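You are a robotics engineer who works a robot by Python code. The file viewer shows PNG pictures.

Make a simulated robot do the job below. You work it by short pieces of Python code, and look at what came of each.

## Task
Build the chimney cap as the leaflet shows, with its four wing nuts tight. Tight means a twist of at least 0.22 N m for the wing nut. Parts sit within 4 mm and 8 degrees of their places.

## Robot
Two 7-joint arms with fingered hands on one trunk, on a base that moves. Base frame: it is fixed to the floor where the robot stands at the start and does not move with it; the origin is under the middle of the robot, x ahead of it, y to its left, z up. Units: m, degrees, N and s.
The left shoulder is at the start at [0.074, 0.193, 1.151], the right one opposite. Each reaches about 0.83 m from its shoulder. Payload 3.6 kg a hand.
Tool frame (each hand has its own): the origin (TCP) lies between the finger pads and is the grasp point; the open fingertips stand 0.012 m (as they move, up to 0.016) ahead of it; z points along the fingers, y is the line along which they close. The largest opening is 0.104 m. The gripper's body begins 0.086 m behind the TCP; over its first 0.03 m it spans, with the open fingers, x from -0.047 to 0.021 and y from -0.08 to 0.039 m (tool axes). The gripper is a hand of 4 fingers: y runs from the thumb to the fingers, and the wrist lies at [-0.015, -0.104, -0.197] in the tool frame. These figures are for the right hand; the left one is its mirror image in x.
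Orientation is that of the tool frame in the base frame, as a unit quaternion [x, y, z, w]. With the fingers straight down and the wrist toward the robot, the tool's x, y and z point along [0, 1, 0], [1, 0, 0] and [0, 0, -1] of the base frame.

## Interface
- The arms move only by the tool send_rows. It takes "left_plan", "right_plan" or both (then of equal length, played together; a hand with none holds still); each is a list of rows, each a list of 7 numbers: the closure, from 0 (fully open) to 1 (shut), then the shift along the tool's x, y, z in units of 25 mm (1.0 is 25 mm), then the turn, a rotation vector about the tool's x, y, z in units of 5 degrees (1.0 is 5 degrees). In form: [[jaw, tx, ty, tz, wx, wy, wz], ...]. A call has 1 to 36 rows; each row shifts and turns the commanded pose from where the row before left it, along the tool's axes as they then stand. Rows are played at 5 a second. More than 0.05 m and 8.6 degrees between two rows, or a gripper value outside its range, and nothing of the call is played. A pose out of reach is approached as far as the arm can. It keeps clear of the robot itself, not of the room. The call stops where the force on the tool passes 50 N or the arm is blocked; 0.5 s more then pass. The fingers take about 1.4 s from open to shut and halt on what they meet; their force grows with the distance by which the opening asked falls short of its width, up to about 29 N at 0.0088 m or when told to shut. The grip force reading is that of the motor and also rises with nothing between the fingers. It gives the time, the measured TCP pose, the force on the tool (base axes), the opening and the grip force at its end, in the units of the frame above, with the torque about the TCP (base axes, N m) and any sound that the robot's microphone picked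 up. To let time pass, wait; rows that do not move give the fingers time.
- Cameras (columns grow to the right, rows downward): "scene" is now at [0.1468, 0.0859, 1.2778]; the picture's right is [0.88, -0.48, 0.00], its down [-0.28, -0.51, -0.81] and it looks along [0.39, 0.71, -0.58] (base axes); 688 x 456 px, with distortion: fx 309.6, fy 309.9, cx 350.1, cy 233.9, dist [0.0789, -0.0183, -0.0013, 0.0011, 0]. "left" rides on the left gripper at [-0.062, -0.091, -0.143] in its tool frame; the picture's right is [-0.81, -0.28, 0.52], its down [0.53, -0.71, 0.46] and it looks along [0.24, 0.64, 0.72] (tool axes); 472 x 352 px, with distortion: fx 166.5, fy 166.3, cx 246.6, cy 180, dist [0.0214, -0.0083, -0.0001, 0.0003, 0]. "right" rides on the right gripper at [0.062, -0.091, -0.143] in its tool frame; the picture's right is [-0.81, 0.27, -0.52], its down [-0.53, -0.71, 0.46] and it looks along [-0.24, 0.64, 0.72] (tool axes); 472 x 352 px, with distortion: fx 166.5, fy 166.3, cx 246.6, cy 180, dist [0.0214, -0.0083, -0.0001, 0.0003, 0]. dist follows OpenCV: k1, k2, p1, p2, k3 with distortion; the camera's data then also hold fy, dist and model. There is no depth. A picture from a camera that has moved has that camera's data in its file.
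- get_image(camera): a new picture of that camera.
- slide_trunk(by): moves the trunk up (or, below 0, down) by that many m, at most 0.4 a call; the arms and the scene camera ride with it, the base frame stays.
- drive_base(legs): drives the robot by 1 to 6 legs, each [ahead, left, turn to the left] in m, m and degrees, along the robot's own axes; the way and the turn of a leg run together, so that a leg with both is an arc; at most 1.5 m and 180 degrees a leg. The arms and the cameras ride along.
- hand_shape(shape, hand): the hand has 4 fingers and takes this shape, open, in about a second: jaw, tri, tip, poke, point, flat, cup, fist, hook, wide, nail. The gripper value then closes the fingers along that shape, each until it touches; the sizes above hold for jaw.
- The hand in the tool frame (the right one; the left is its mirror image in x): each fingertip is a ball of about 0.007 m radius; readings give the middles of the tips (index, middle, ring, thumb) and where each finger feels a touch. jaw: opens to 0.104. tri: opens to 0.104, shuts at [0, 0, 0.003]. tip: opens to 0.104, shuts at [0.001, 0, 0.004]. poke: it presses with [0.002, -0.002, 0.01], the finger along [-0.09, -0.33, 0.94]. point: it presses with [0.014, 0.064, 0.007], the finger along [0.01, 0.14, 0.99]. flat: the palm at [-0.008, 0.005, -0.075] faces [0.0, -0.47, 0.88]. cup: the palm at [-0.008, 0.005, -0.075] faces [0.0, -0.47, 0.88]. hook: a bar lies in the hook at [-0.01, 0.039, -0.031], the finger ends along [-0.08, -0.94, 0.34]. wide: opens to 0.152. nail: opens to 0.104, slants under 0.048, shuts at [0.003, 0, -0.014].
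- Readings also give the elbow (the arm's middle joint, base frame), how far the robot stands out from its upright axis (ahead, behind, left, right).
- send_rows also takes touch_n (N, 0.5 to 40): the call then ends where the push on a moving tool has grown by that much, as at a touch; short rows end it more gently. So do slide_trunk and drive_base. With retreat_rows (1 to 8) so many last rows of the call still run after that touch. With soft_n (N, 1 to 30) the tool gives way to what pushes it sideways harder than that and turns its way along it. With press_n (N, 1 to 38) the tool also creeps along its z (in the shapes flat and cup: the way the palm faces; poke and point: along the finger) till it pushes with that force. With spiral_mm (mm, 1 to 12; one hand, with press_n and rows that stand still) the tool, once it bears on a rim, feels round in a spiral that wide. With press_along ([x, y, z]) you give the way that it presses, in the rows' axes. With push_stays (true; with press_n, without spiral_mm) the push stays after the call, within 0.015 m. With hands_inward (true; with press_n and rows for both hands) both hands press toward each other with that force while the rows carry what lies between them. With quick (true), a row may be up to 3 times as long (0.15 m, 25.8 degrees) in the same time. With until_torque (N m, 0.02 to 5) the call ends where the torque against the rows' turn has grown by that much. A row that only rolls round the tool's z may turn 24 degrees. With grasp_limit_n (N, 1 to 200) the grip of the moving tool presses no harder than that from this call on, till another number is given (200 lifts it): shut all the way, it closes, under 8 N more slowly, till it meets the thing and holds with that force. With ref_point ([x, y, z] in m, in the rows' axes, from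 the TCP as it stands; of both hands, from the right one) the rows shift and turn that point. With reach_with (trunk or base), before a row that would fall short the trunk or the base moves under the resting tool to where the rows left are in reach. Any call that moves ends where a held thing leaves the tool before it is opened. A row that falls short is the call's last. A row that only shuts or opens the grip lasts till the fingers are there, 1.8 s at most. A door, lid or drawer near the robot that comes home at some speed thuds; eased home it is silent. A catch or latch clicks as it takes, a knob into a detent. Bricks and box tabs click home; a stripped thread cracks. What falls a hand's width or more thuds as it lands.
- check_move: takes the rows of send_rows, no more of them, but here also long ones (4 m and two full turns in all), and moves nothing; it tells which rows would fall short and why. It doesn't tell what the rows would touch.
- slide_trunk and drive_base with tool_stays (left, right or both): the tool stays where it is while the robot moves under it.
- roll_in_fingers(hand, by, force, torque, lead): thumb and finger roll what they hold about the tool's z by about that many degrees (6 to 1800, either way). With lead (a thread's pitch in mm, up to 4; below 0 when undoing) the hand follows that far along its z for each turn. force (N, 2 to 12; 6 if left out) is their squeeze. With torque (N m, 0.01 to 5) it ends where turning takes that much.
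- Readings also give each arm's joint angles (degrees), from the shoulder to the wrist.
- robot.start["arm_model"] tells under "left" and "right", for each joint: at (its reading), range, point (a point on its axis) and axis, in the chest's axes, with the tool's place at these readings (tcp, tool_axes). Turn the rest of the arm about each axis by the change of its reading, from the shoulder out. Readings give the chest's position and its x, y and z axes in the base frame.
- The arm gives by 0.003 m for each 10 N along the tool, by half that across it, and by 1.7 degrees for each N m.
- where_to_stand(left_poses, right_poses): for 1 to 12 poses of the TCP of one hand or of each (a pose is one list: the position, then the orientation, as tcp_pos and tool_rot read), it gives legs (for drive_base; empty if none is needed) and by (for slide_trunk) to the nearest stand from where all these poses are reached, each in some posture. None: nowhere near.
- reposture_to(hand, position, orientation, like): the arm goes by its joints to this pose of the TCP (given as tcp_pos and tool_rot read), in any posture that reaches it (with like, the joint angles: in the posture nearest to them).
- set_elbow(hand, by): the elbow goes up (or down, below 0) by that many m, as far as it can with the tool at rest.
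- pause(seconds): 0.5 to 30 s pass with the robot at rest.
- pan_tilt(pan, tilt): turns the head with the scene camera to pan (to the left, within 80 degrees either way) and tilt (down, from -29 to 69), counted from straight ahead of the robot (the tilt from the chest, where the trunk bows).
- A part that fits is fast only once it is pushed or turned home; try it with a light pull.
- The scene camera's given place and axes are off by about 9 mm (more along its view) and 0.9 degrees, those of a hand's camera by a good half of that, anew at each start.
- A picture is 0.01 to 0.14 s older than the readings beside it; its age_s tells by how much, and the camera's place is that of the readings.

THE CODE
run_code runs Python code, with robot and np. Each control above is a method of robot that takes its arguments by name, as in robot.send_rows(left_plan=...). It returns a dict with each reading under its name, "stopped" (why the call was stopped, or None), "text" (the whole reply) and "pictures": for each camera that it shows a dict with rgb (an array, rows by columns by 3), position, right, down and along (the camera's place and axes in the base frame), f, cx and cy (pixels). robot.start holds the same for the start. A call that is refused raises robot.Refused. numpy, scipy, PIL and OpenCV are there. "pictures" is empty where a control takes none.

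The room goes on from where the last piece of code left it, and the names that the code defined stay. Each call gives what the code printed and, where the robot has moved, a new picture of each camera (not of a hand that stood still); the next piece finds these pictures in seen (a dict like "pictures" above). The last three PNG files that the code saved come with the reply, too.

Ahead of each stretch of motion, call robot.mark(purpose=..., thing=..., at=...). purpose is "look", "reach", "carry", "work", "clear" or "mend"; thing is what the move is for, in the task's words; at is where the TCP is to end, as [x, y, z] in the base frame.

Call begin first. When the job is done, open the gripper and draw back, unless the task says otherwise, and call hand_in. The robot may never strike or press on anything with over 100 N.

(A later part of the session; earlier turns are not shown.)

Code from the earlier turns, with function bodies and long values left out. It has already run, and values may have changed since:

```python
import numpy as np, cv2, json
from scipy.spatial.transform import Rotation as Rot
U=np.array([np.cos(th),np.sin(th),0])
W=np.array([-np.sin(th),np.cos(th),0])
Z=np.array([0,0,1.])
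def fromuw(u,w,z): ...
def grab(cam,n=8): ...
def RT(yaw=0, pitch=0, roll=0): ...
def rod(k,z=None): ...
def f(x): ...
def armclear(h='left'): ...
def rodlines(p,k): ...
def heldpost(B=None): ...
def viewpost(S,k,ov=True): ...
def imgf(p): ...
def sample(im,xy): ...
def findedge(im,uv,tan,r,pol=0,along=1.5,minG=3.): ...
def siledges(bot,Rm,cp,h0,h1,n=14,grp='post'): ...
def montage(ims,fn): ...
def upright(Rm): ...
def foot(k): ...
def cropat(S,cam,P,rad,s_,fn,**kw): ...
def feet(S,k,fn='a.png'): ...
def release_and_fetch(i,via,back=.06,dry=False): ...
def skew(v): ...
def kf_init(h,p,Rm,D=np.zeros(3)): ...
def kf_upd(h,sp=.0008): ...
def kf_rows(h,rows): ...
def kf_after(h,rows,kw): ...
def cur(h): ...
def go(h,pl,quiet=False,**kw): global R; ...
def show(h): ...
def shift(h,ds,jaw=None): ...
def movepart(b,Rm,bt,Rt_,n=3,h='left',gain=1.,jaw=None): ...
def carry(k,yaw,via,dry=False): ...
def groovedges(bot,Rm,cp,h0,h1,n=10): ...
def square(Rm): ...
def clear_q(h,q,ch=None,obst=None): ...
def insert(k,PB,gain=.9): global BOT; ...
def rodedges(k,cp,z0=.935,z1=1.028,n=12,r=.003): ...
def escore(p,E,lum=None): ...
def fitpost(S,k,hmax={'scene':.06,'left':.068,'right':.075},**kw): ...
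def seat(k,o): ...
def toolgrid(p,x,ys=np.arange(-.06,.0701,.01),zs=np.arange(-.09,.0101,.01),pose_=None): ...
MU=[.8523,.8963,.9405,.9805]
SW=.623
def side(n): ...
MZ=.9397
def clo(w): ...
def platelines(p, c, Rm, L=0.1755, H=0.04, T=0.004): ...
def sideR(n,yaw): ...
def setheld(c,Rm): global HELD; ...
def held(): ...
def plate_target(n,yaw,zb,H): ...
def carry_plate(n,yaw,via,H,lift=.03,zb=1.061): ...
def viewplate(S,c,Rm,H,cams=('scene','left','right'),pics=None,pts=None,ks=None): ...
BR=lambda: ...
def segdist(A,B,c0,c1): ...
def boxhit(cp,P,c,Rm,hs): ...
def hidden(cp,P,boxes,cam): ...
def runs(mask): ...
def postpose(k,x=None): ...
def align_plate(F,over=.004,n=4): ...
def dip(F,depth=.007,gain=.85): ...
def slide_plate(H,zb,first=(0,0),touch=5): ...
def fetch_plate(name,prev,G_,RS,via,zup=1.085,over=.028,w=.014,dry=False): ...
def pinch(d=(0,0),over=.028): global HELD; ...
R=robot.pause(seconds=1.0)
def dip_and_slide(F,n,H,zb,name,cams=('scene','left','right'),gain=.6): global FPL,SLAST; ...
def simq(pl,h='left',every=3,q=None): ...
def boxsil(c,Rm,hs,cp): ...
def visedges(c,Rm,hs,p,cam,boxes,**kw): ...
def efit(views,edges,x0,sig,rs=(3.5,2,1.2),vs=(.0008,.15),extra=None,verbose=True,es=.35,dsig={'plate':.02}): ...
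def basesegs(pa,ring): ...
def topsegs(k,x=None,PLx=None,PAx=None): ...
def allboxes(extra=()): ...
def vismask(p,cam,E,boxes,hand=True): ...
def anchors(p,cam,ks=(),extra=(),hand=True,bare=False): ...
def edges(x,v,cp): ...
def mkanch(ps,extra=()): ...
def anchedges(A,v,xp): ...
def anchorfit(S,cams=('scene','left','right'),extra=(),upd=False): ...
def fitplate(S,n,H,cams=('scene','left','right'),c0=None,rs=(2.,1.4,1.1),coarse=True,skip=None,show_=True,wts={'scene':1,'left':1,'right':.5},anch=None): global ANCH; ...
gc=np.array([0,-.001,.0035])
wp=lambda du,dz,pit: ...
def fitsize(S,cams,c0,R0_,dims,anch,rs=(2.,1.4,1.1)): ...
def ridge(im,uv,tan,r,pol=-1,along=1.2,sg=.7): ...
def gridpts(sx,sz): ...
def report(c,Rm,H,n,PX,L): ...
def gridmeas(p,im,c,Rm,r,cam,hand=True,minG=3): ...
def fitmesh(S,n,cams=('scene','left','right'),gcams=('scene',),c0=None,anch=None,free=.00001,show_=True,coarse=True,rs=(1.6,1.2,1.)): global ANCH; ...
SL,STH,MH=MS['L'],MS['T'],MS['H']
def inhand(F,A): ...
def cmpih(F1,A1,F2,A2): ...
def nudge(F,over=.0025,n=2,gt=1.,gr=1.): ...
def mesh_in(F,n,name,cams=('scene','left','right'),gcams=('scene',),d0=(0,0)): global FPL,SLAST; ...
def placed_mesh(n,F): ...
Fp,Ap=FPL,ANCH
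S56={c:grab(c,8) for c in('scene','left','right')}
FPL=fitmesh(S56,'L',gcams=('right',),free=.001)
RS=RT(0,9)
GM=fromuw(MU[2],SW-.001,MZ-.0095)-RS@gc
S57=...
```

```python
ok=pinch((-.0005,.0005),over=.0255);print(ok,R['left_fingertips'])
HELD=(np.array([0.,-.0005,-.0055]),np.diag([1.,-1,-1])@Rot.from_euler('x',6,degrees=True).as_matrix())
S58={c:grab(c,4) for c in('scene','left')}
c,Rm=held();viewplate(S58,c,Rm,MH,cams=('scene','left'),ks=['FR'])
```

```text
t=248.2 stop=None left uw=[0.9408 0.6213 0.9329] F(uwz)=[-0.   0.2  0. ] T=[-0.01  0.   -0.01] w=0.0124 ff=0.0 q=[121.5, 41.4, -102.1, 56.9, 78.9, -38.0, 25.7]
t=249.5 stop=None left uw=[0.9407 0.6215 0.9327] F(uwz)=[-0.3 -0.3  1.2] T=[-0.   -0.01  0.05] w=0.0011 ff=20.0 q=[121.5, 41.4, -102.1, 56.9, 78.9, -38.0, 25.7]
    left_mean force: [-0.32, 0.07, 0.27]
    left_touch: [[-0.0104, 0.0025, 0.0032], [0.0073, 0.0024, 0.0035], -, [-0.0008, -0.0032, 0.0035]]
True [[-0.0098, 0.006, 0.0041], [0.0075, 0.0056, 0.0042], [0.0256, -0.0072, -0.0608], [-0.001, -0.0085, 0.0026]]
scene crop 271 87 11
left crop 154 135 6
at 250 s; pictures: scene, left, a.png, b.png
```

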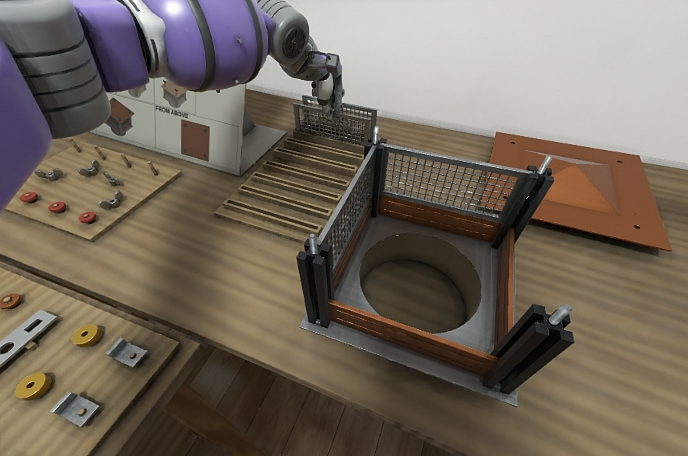

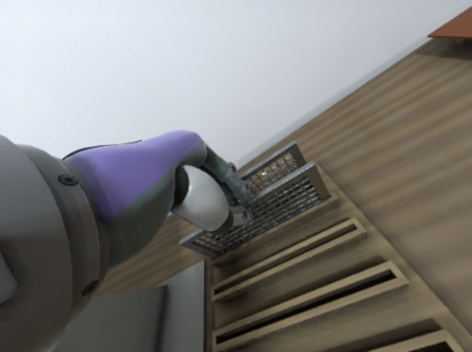

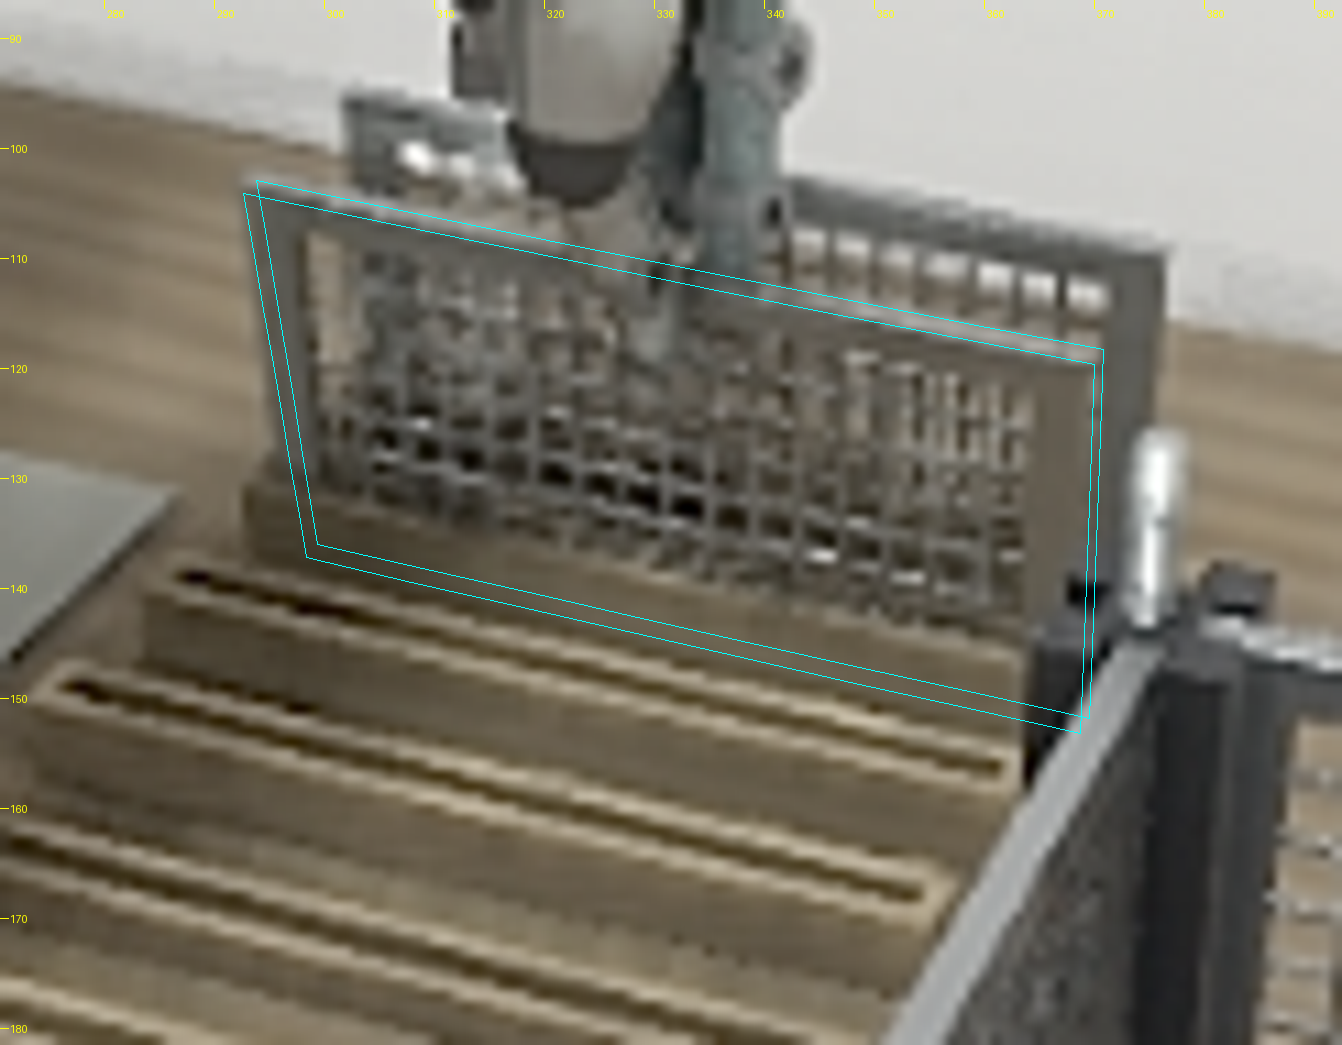

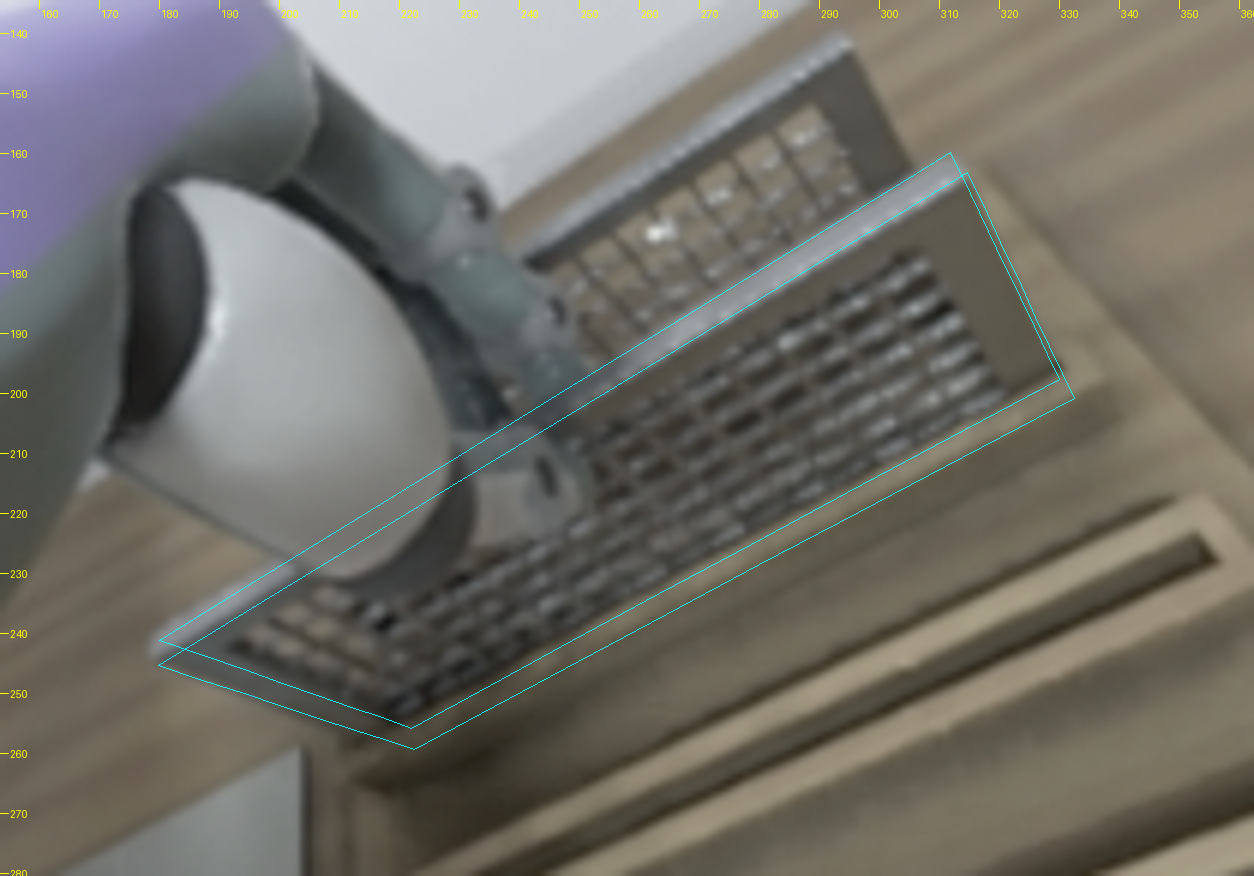

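```python
HELD=(np.array([0.001,-.0005,-.006]),np.diag([1.,-1,-1])@Rot.from_euler('x',7,degrees=True).as_matrix())
def plate_target(n,yaw,zb,H):
    Rm=sideR(n,yaw)@np.diag([1.,-1,-1])@HELD[1].T;return side(n)+Z*(zb+H)-Rm@HELD[0],Rm
def meshclear(pl):
    o=[]
    for p,Rh,_ in pl:
        c=p+Rh@HELD[0];Rm=Rh@HELD[1];E=np.array([c+Rm@[x,0,-MH] for x in np.linspace(-.088,.088,23)])
        q=(E-(rod('NL',0)+rod('FR',0))/2)@BR();d=np.c_[np.maximum(abs(q[:,:2])-.107,0),np.maximum(E[:,2]-1.055,0)]
        o.append(int(np.linalg.norm(d,axis=1).min()*1000))
    print('   clearance of lower edge',o)
pl=carry_plate('R',-90,[(fromuw(.895,.615,1.06),RT(-6,8)),(fromuw(.775,.51,1.148),RT(-40,7))],MH,lift=.032,zb=1.06)
meshclear(pl)
```

```text
25
   CHECK: every row is in reach
   clearance of lower edge [231, 231, 231, 231, 231, 225, 212, 196, 177, 150, 118, 83, 49, 24, 19, 19, 19, 19, 18, 18, 17, 16, 14, 13, 5]
at 250 s; pictures: scene
```

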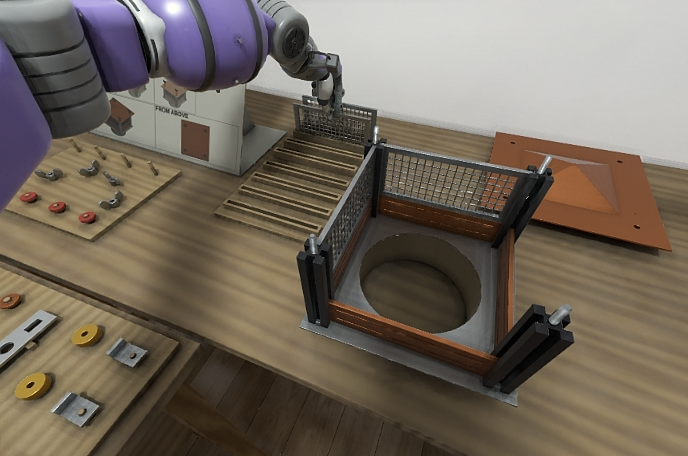

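```python
robot.mark(purpose='carry',thing='mesh panel 3',at=pl[-1][0].tolist())
go('left',pl);armclear()
S59={c:grab(c,8) for c in('scene','left','right')}
FPL=fitmesh(S59,'R',gcams=('right',),free=.001)
```

```text
t=254.7 stop=None left uw=[0.6199 0.2585 1.1343] F(uwz)=[ 1.   0.5 -0.4] T=[0.01 0.01 0.05] w=0.0027 ff=19.5 q=[138.0, 33.1, -81.0, 103.7, 119.6, -61.2, -13.9]
    left_touch: [[-0.0069, 0.0016, 0.0034], [0.0114, 0.0021, 0.0023], -, [0.0016, -0.0036, 0.0021]]
   elbow [0.531 0.648 1.237] wrist [0.629 0.388 1.317] axis-to-rod {'NL': 0.224, 'FL': 0.262, 'FR': 0.303, 'NR': 0.31}
      scene rms 0.32 -1 dv [-0.3  0.8  0.2] [ 0.09 -0.02 -0.3 ]
      left rms 0.19 0.0 dv [ 0.5 -0.2 -0.4] [-0.09 -0.07 -0.33]
      right rms 0.33 -0 dv [ 0.7 -0.4 -0.1] [0.07 0.09 0.05]
   posts {'NL': [0.4, -0.3, -1.2], 'FL': [0.4, -0.2, 0.7], 'FR': [-0.1, -0.2, 0.6], 'NR': [-0.1, 0.1, 2.4]}
   grid only: dx [ 3.2 -0.6 -0.2] [ 0.87 -0.51 -2.4 ] n [112] rms 0.3
   scene rms 0.32 -0.12(41/42) -0.19(16/17) 0.37(2/2) 0.38(8/8) 0.00(17/18) -0.07(14/18) 
   left rms 0.17 -0.12(39/42) 0.00(17/17) 0.00(3/3) 0.26(17/18) -0.06(18/18) -0.05(18/18) 0.01(5/5) 
   right rms 0.49 0.88(13/13) -0.68(16/16) -0.06(42/42) 0.26(10/18) 0.13(17/18) 
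   joint: dx [ 3.5  0.  -0.2] [-0.38 -0.17 -1.65] scale 0.0005 sd [0.07 0.1  0.08] [0.1  0.07 0.05]
   end [0.5373 0.2583 1.0602]: along +2.9 across +1.3 over post top +25.6
   end [0.7125 0.2605 1.0614]: along +2.8 across -2.6 over post top +26.8
   e = [-0.03  1.    0.  ] tilts(lean,pitch,yaw) [-0.41 -0.4  -1.27]
scene crop 525 45 4
left crop 152 139 6
right crop 6 47 6
at 255 s; pictures: scene, left, a.png, b.png, c.png
```

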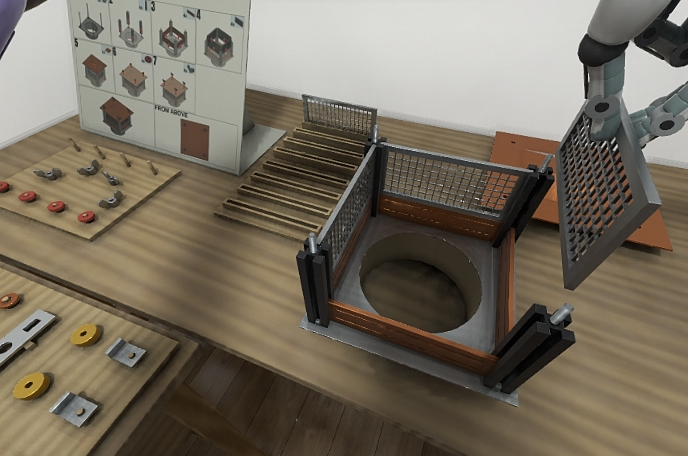

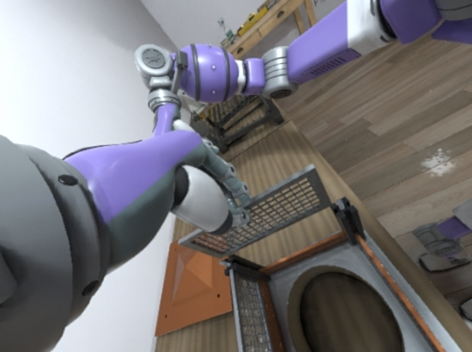

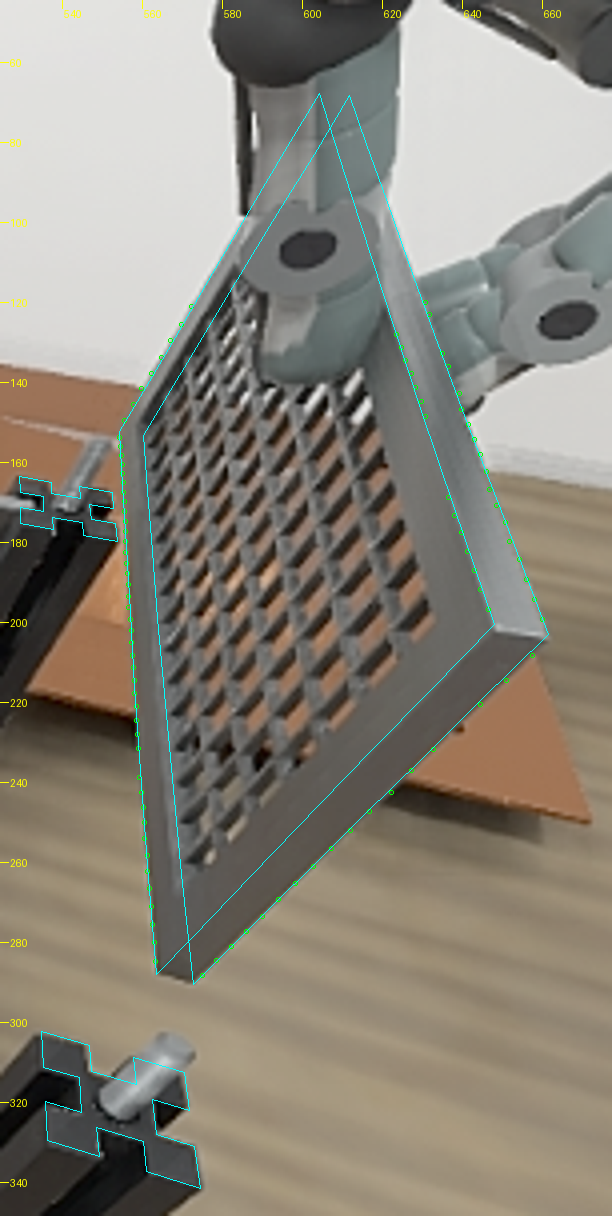

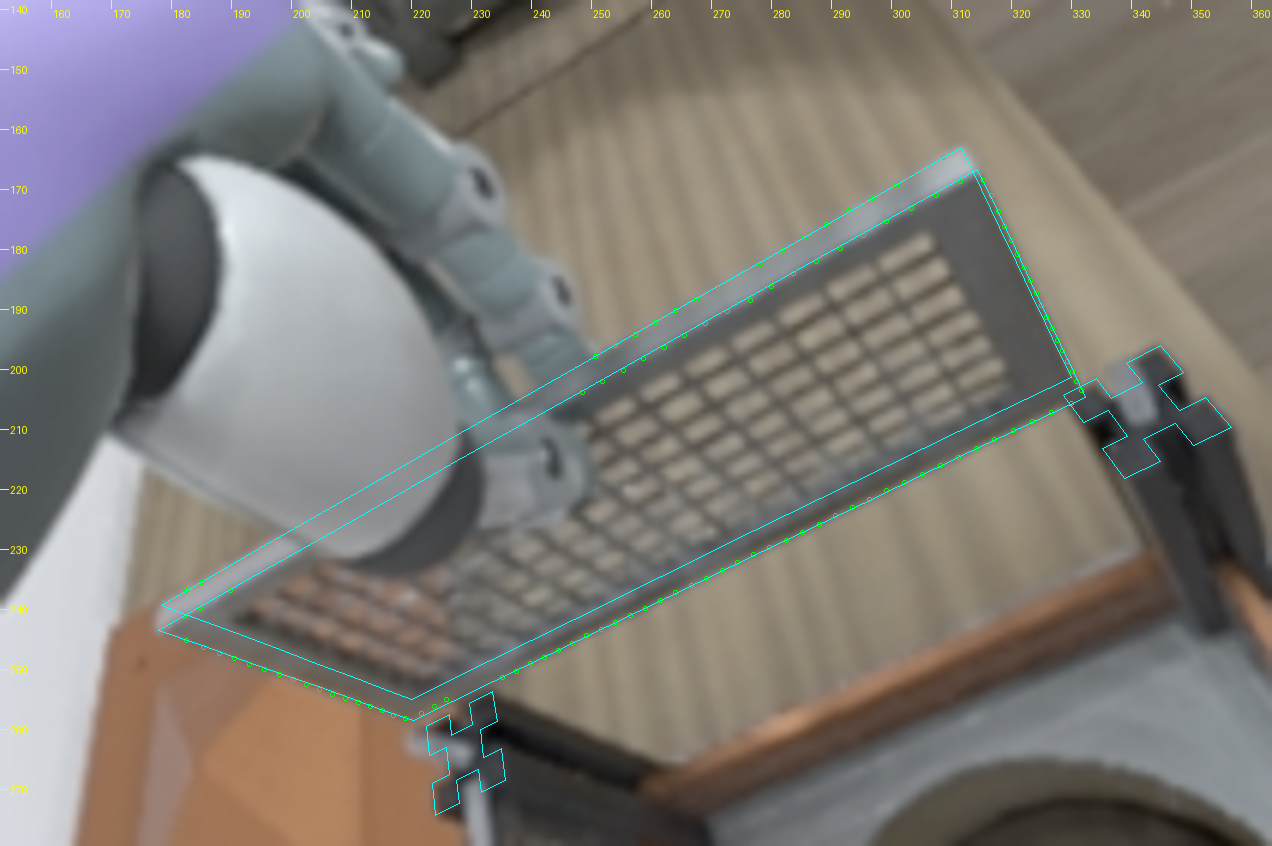

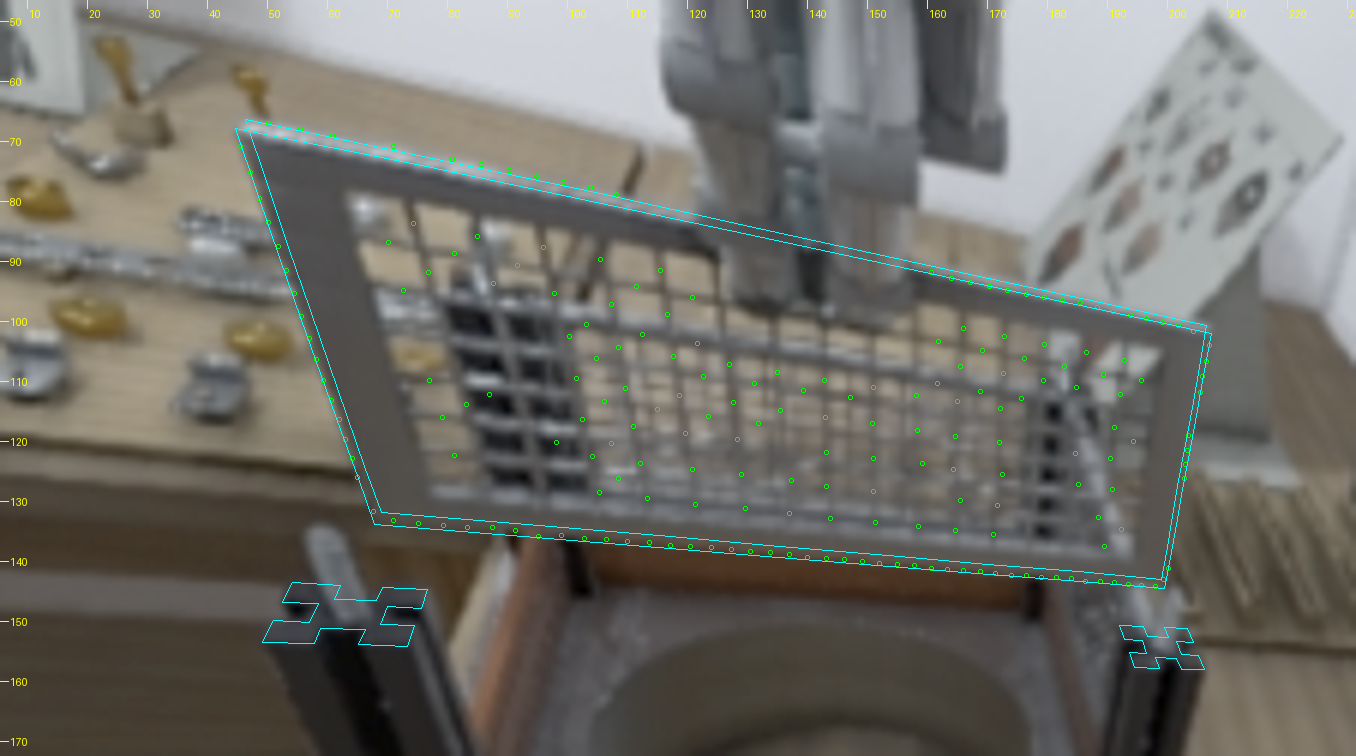

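```python
Fp,Ap=FPL,ANCH
align_plate(FPL,over=.004,n=4)
S60={c:grab(c,8) for c in('scene','left','right')}
FPL=fitmesh(S60,'R',gcams=('left',),free=.001);cmpih(Fp,Ap,FPL,ANCH)
```

```text
t=256.0 stop=None left uw=[0.6198 0.2591 1.1116] F(uwz)=[ 1.  -0.3 -1.6] T=[ 0.02 -0.05  0.02] w=0.0026 ff=19.8 q=[136.2, 34.0, -82.4, 106.5, 116.9, -58.9, -11.8]
    left_touch: [[-0.005, 0.0009, 0.0029], [0.0116, 0.0017, 0.0028], -, [0.0022, -0.0037, 0.0032]]
      scene rms 0.29 -1 dv [-0.2  0.7  0. ] [ 0.08 -0.04 -0.29]
      left rms 0.19 0.1 dv [ 0.3 -0.3 -0.4] [-0.01 -0.02 -0.33]
      right rms 0.31 -0 dv [ 0.6 -0.7 -0.2] [0.02 0.1  0.02]
   posts {'NL': [0.4, -0.3, -1.4], 'FL': [0.5, -0.3, 0.4], 'FR': [-0.0, -0.2, 0.5], 'NR': [-0.0, 0.1, 2.4]}
   grid only: dx [-1.8 -0.4 -0. ] [-0.09 -1.07  0.27] n [40] rms 0.08
   scene rms 0.23 -0.03(39/42) -0.13(16/17) 0.30(2/2) 0.36(6/6) 0.07(13/15) -0.12(18/18) 
   left rms 0.21 -0.12(42/42) 0.24(17/17) 0.46(3/3) 0.24(14/18) -0.05(18/18) -0.01(18/18) 0.21(4/4) 
   right rms 0.59 0.61(12/13) -0.87(15/15) -0.18(25/42) -0.06(11/18) 0.43(17/18) 
   joint: dx [-1.5 -0.4  0.2] [ 0.16 -0.7   1.34] scale 0.001 sd [0.11 0.14 0.15] [0.13 0.1  0.07]
   end [0.536  0.2551 1.0375]: along +1.3 across -1.8 over post top +2.9
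   end [0.7109 0.2652 1.039 ]: along +1.3 across +2.0 over post top +4.4
   e = [-0.04  1.    0.  ] tilts(lean,pitch,yaw) [-0.05 -0.48  1.27]
scene crop 511 72 4
left crop 151 139 6
right crop 12 71 6
   hand turned [0.31 0.61 1.15] panel in hand [ 0.06 -0.69  1.43] [ 0.8  0.2 -0.1]
at 256 s; pictures: scene, left, a.png, b.png, c.png
```

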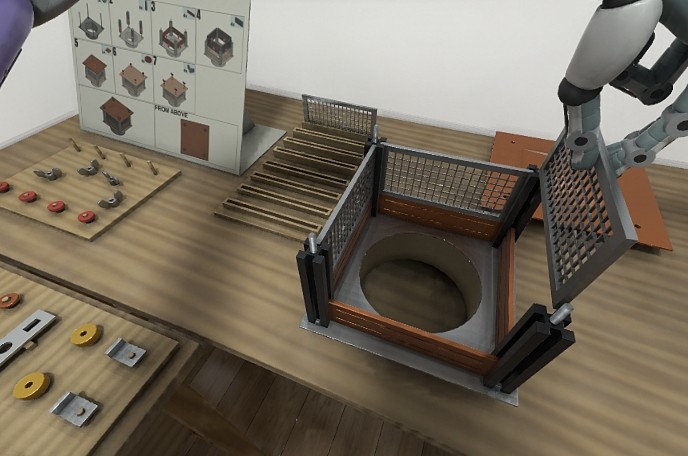

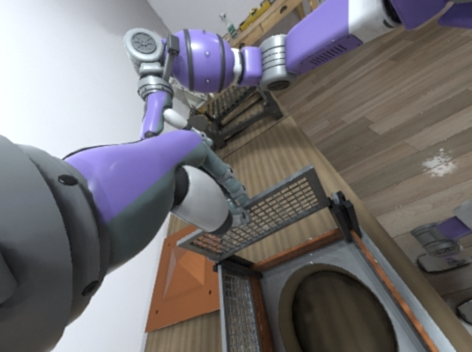

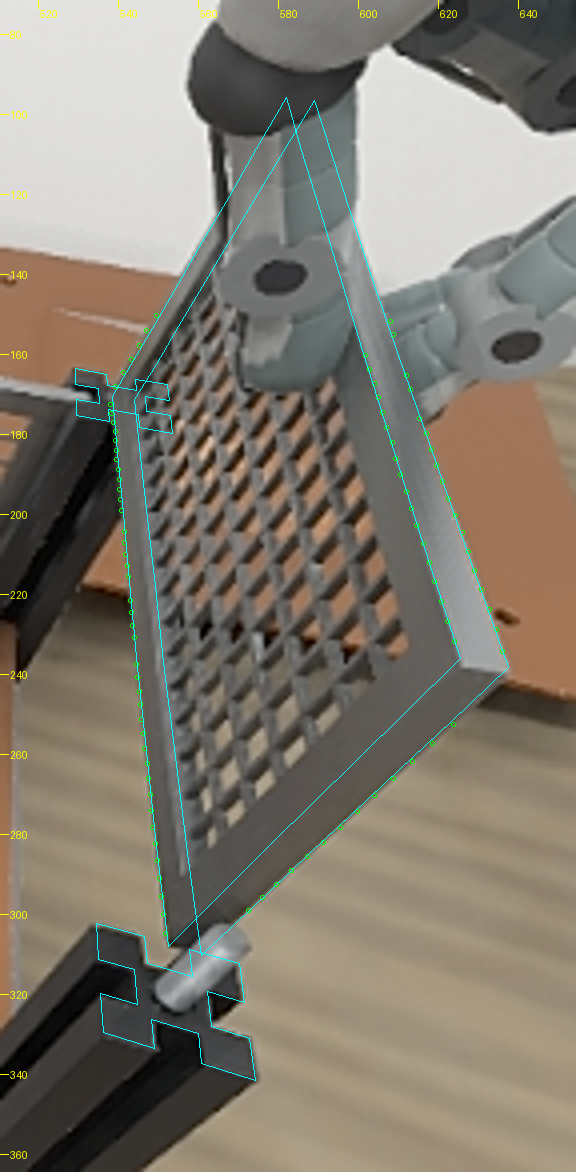

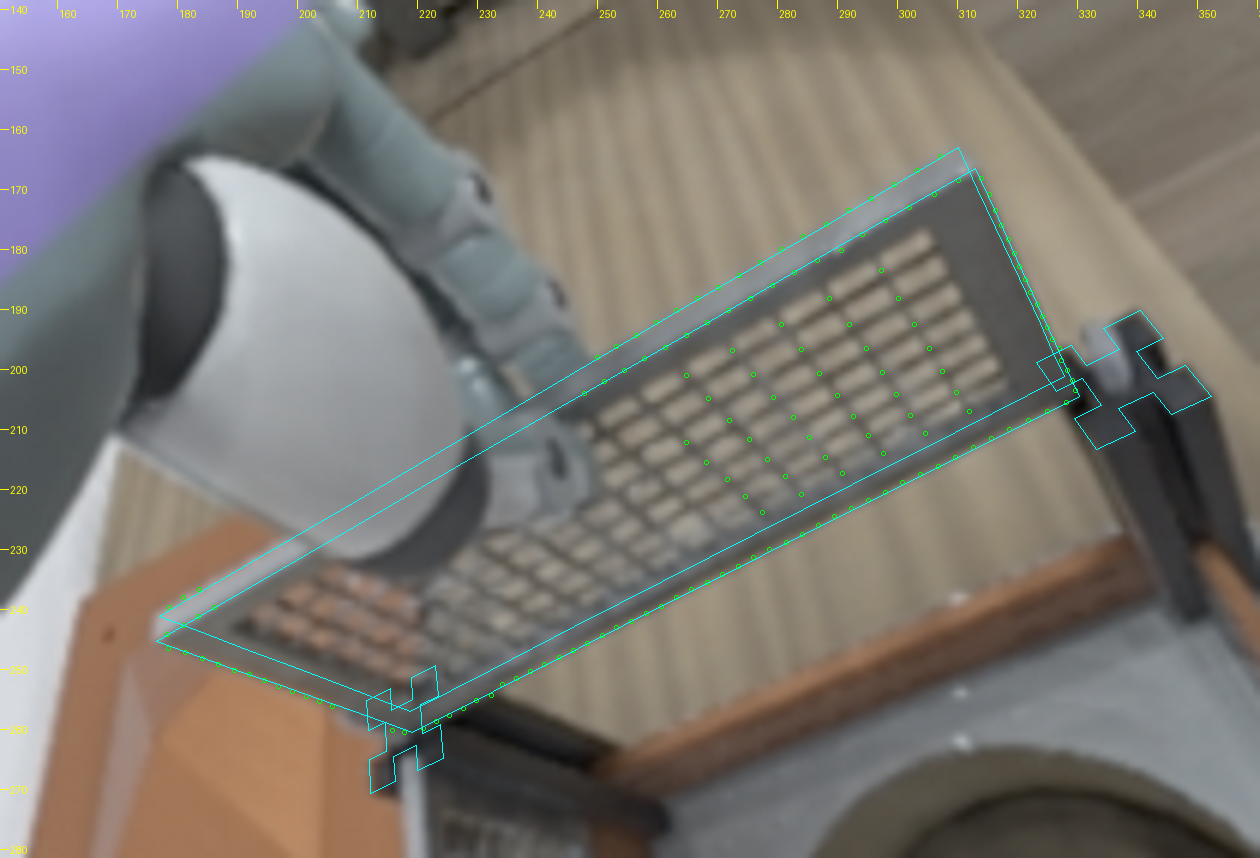

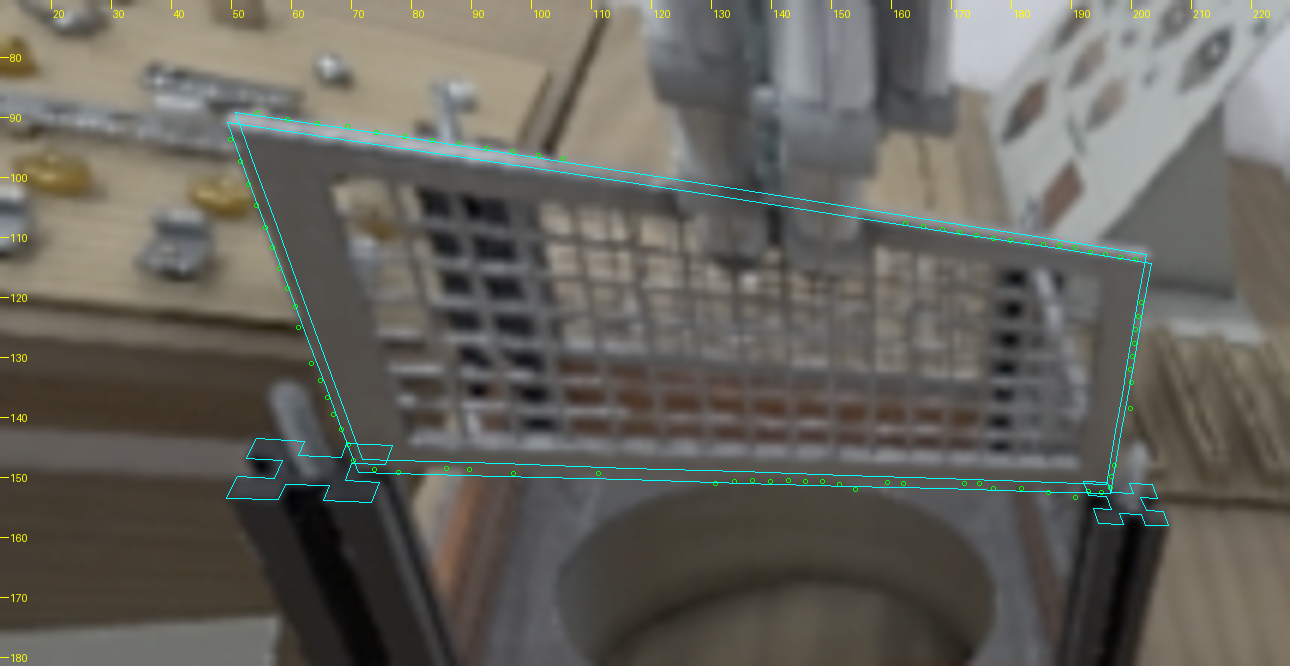

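```python
Fp,Ap=FPL,ANCH
nudge(FPL)
S61={c:grab(c,8) for c in('scene','left','right')}
FPL=fitmesh(S61,'R',gcams=('left',),free=.001,show_=False);cmpih(Fp,Ap,FPL,ANCH)
```

```text
t=256.8 stop=None left uw=[0.6179 0.2604 1.1107] F(uwz)=[ 0.9 -0.3 -1.4] T=[ 0.   -0.02 -0.03] w=0.0023 ff=20.2 q=[135.0, 33.7, -82.8, 105.9, 117.6, -59.0, -13.6]
    left_touch: [[-0.0062, 0.0013, 0.0029], [0.011, 0.0011, 0.0032], -, [0.0014, -0.0039, 0.0024]]
      scene rms 0.27 -0 dv [-0.1  0.4 -0. ] [ 0.04 -0.05 -0.29]
      left rms 0.17 0.0 dv [ 0.4 -0.1 -0.3] [-0.05 -0.13 -0.12]
      right rms 0.30 -0 dv [ 0.4 -1.1 -0.4] [ 0.02  0.15 -0.01]
   posts {'NL': [0.4, -0.3, -1.7], 'FL': [0.3, -0.5, 0.2], 'FR': [0.0, -0.2, 0.6], 'NR': [-0.0, 0.0, 2.8]}
   grid only: dx [ 1.9 -0.8  0. ] [-0.28 -0.4  -1.5 ] n [40] rms 0.09
   scene rms 0.26 -0.01(42/42) -0.12(16/16) 0.26(2/2) -0.76(3/5) 0.25(15/15) -0.01(18/18) 
   left rms 0.20 0.00(41/42) -0.31(16/16) -0.11(3/3) -0.25(15/18) 0.01(17/18) -0.02(18/18) -0.01(4/4) 
   right rms 0.34 0.18(12/13) 0.12(10/16) -0.25(24/42) -0.38(15/18) 0.12(15/18) 
   joint: dx [ 1.8 -0.9  0. ] [ 0.08 -0.51 -1.12] scale -0.0005 sd [0.09 0.12 0.13] [0.12 0.09 0.06]
   end [0.5358 0.2595 1.0367]: along +1.3 across +2.6 over post top +2.1
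   end [0.711  0.2625 1.038 ]: along +1.3 across -0.5 over post top +3.4
   e = [-0.04  1.    0.  ] tilts(lean,pitch,yaw) [ 0.37 -0.42 -1.02]
   hand turned [ 0.24  0.47 -1.11] panel in hand [ 0.18 -0.41 -1.22] [-0.3  0.2  1.1]
at 257 s; pictures: scene
```

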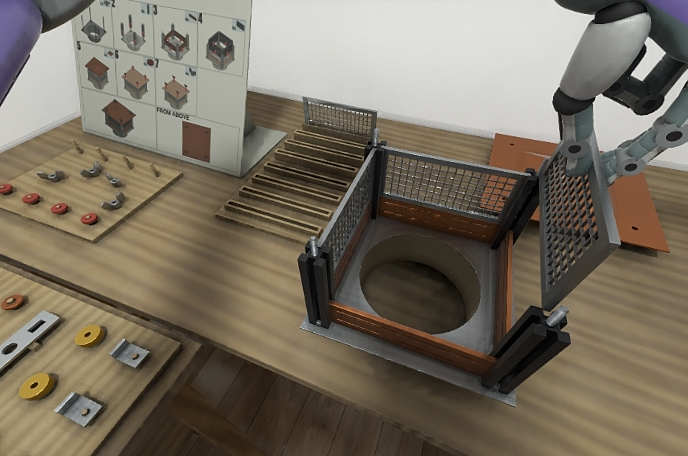

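```python
Fp,Ap=FPL,ANCH
nudge(FPL,over=.0025,gr=.55)
S62={c:grab(c,8) for c in('scene','left','right')}
FPL=fitmesh(S62,'R',gcams=('left',),free=.001,show_=True);cmpih(Fp,Ap,FPL,ANCH)
```

```text
t=257.4 stop=None left uw=[0.6166 0.2587 1.1111] F(uwz)=[ 0.   0.4 -0.9] T=[0.01 0.01 0.01] w=0.0023 ff=20.4 q=[135.2, 33.8, -83.0, 106.3, 117.2, -58.6, -12.8]
    left_touch: [[-0.0055, 0.0006, 0.0027], [0.0111, 0.0022, 0.0032], -, [0.0014, -0.0036, 0.0027]]
      scene rms 0.25 -0 dv [-0.2  0.5  0.1] [ 0.07 -0.05 -0.26]
      left rms 0.17 0.1 dv [0.9 0.3 1.5] [ 0.04 -0.03 -0.1 ]
      right rms 0.28 -0 dv [ 0.8 -0.6 -0.3] [0.06 0.09 0.01]
   posts {'NL': [0.4, -0.2, -1.3], 'FL': [0.2, -0.4, 0.5], 'FR': [-0.0, -0.2, 0.6], 'NR': [-0.1, 0.0, 2.2]}
   grid only: dx [ 0.2  0.  -0. ] [ 0.21  0.42 -0.36] n [40] rms 0.08
   scene rms 0.26 0.01(41/42) -0.13(16/16) 0.00(2/2) -0.23(3/5) 0.16(15/15) -0.10(18/18) 
   left rms 0.20 -0.02(42/42) 0.34(16/16) 0.43(3/3) -0.15(16/18) -0.01(18/18) 0.02(18/18) -0.03(5/5) 
   right rms 0.33 -0.07(13/13) 0.06(14/16) -0.05(27/42) 0.00(13/18) -0.14(16/18) 
   joint: dx [ 0.   0.7 -0.6] [ 0.01  0.39 -0.33] scale -0.0012 sd [0.1  0.12 0.13] [0.12 0.08 0.06]
   end [0.5342 0.2583 1.0369]: along -0.3 across +1.5 over post top +2.3
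   end [0.7094 0.2618 1.0375]: along -0.3 across -1.2 over post top +3.0
   e = [-0.04  1.    0.  ] tilts(lean,pitch,yaw) [ 0.34 -0.23 -0.89]
scene crop 512 81 4
left crop 150 140 6
right crop 12 70 6
   hand turned [ 0.05 -0.03  0.34] panel in hand [-0.08  0.23 -0.19] [ 0.   0.4 -0.1]
at 257 s; pictures: scene, a.png, b.png, c.png
```

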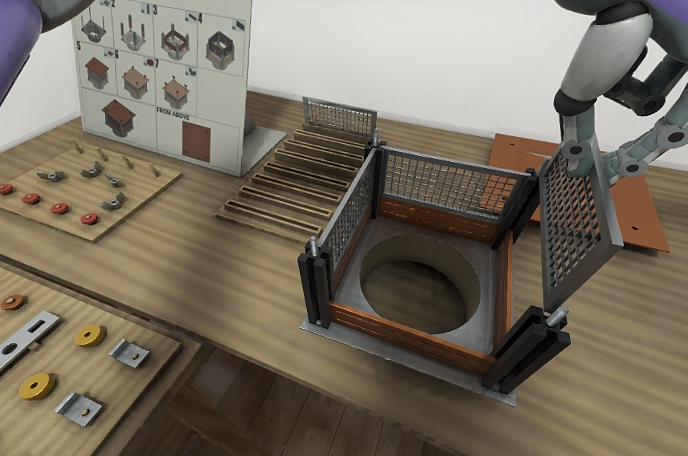

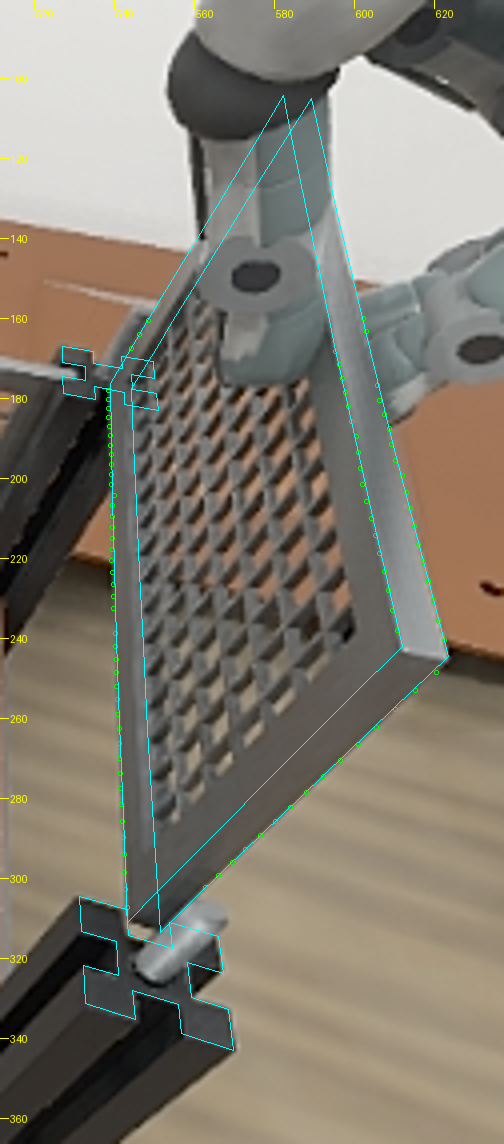

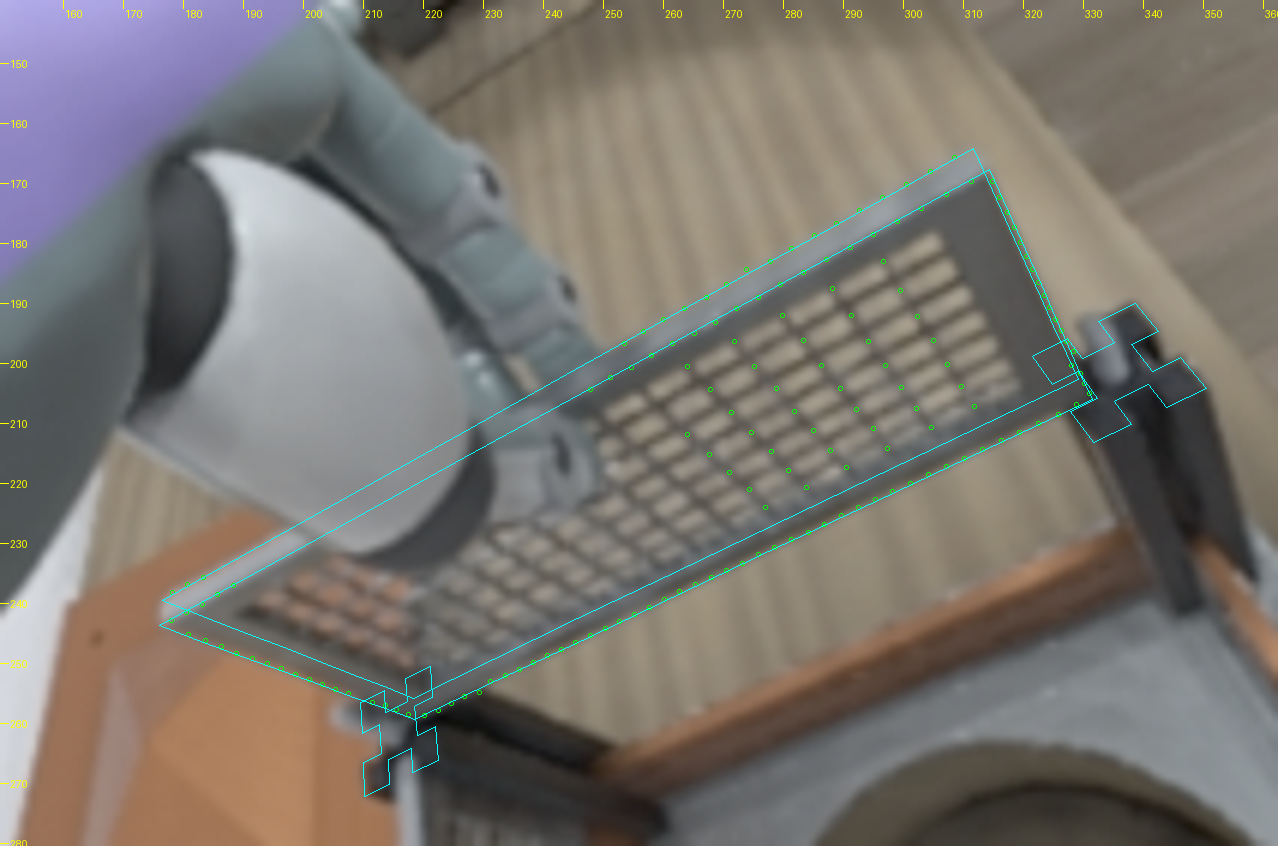

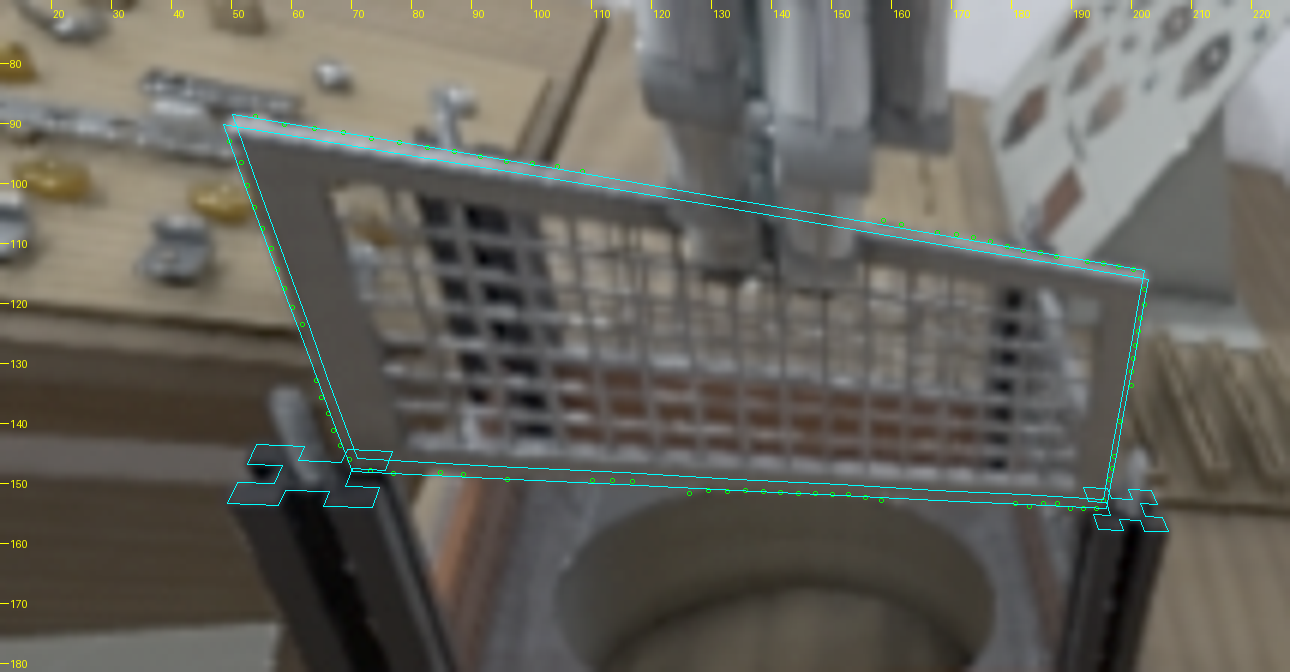

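```python
Fp,Ap=FPL,ANCH
nudge(FPL,over=.0025,gr=1.05,gt=.8)
S63={c:grab(c,8) for c in('scene','left','right')}
FPL=fitmesh(S63,'R',gcams=('left',),free=.001,show_=False);cmpih(Fp,Ap,FPL,ANCH)
if abs(FPL['ac']).max()<.00065: print(mesh_in(FPL,'R','mesh panel 3',gcams=('left',)))
```

```text
t=258.0 stop=None left uw=[0.6168 0.2586 1.1108] F(uwz)=[ 0.3 -0.2 -1.8] T=[-0.03  0.04 -0.02] w=0.0023 ff=20.3 q=[135.1, 34.3, -83.1, 106.9, 116.7, -57.8, -11.7]
    left_touch: [[-0.006, 0.0013, 0.0033], [0.0112, 0.003, 0.0026], -, [0.0022, -0.0037, 0.0022]]
      scene rms 0.23 -0 dv [-0.2  0.6  0. ] [ 0.08 -0.05 -0.26]
      left rms 0.21 0.1 dv [0.  0.6 0.9] [-0.07 -0.03 -0.42]
      right rms 0.26 -0 dv [ 0.7 -0.6 -0.4] [ 0.05  0.12 -0.  ]
   posts {'NL': [0.5, -0.1, -1.6], 'FL': [0.2, -0.3, 0.4], 'FR': [-0.0, -0.2, 0.4], 'NR': [-0.1, 0.0, 2.8]}
   grid only: dx [ 0.2 -0.3  0. ] [ 0.06 -0.07 -0.54] n [40] rms 0.09
   scene rms 0.25 0.01(42/42) 0.00(15/16) 0.06(2/2) -0.38(5/6) 0.12(15/15) -0.01(17/17) 
   left rms 0.17 0.02(41/42) -0.11(16/16) 0.01(3/3) -0.12(12/18) 0.01(18/18) 0.00(17/17) 0.00(5/5) 
   right rms 0.34 -0.01(13/13) -0.02(13/16) -0.14(30/42) -0.14(15/18) -0.01(16/18) 
   joint: dx [ 0.1 -0.   0.2] [ 0.18 -0.07  0.13] scale -0.0004 sd [0.09 0.12 0.12] [0.12 0.08 0.06]
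   end [0.5342 0.2562 1.0372]: along -0.4 across -0.8 over post top +2.6
   end [0.7092 0.2629 1.0369]: along -0.4 across -0.2 over post top +2.3
   e = [-0.04  1.    0.  ] tilts(lean,pitch,yaw) [-0.12  0.1   0.19]
   hand turned [-0.55  0.38  0.99] panel in hand [ 0.09 -0.06  0.06] [ 0.1 -0.4 -0. ]
at 258 s; pictures: scene
```

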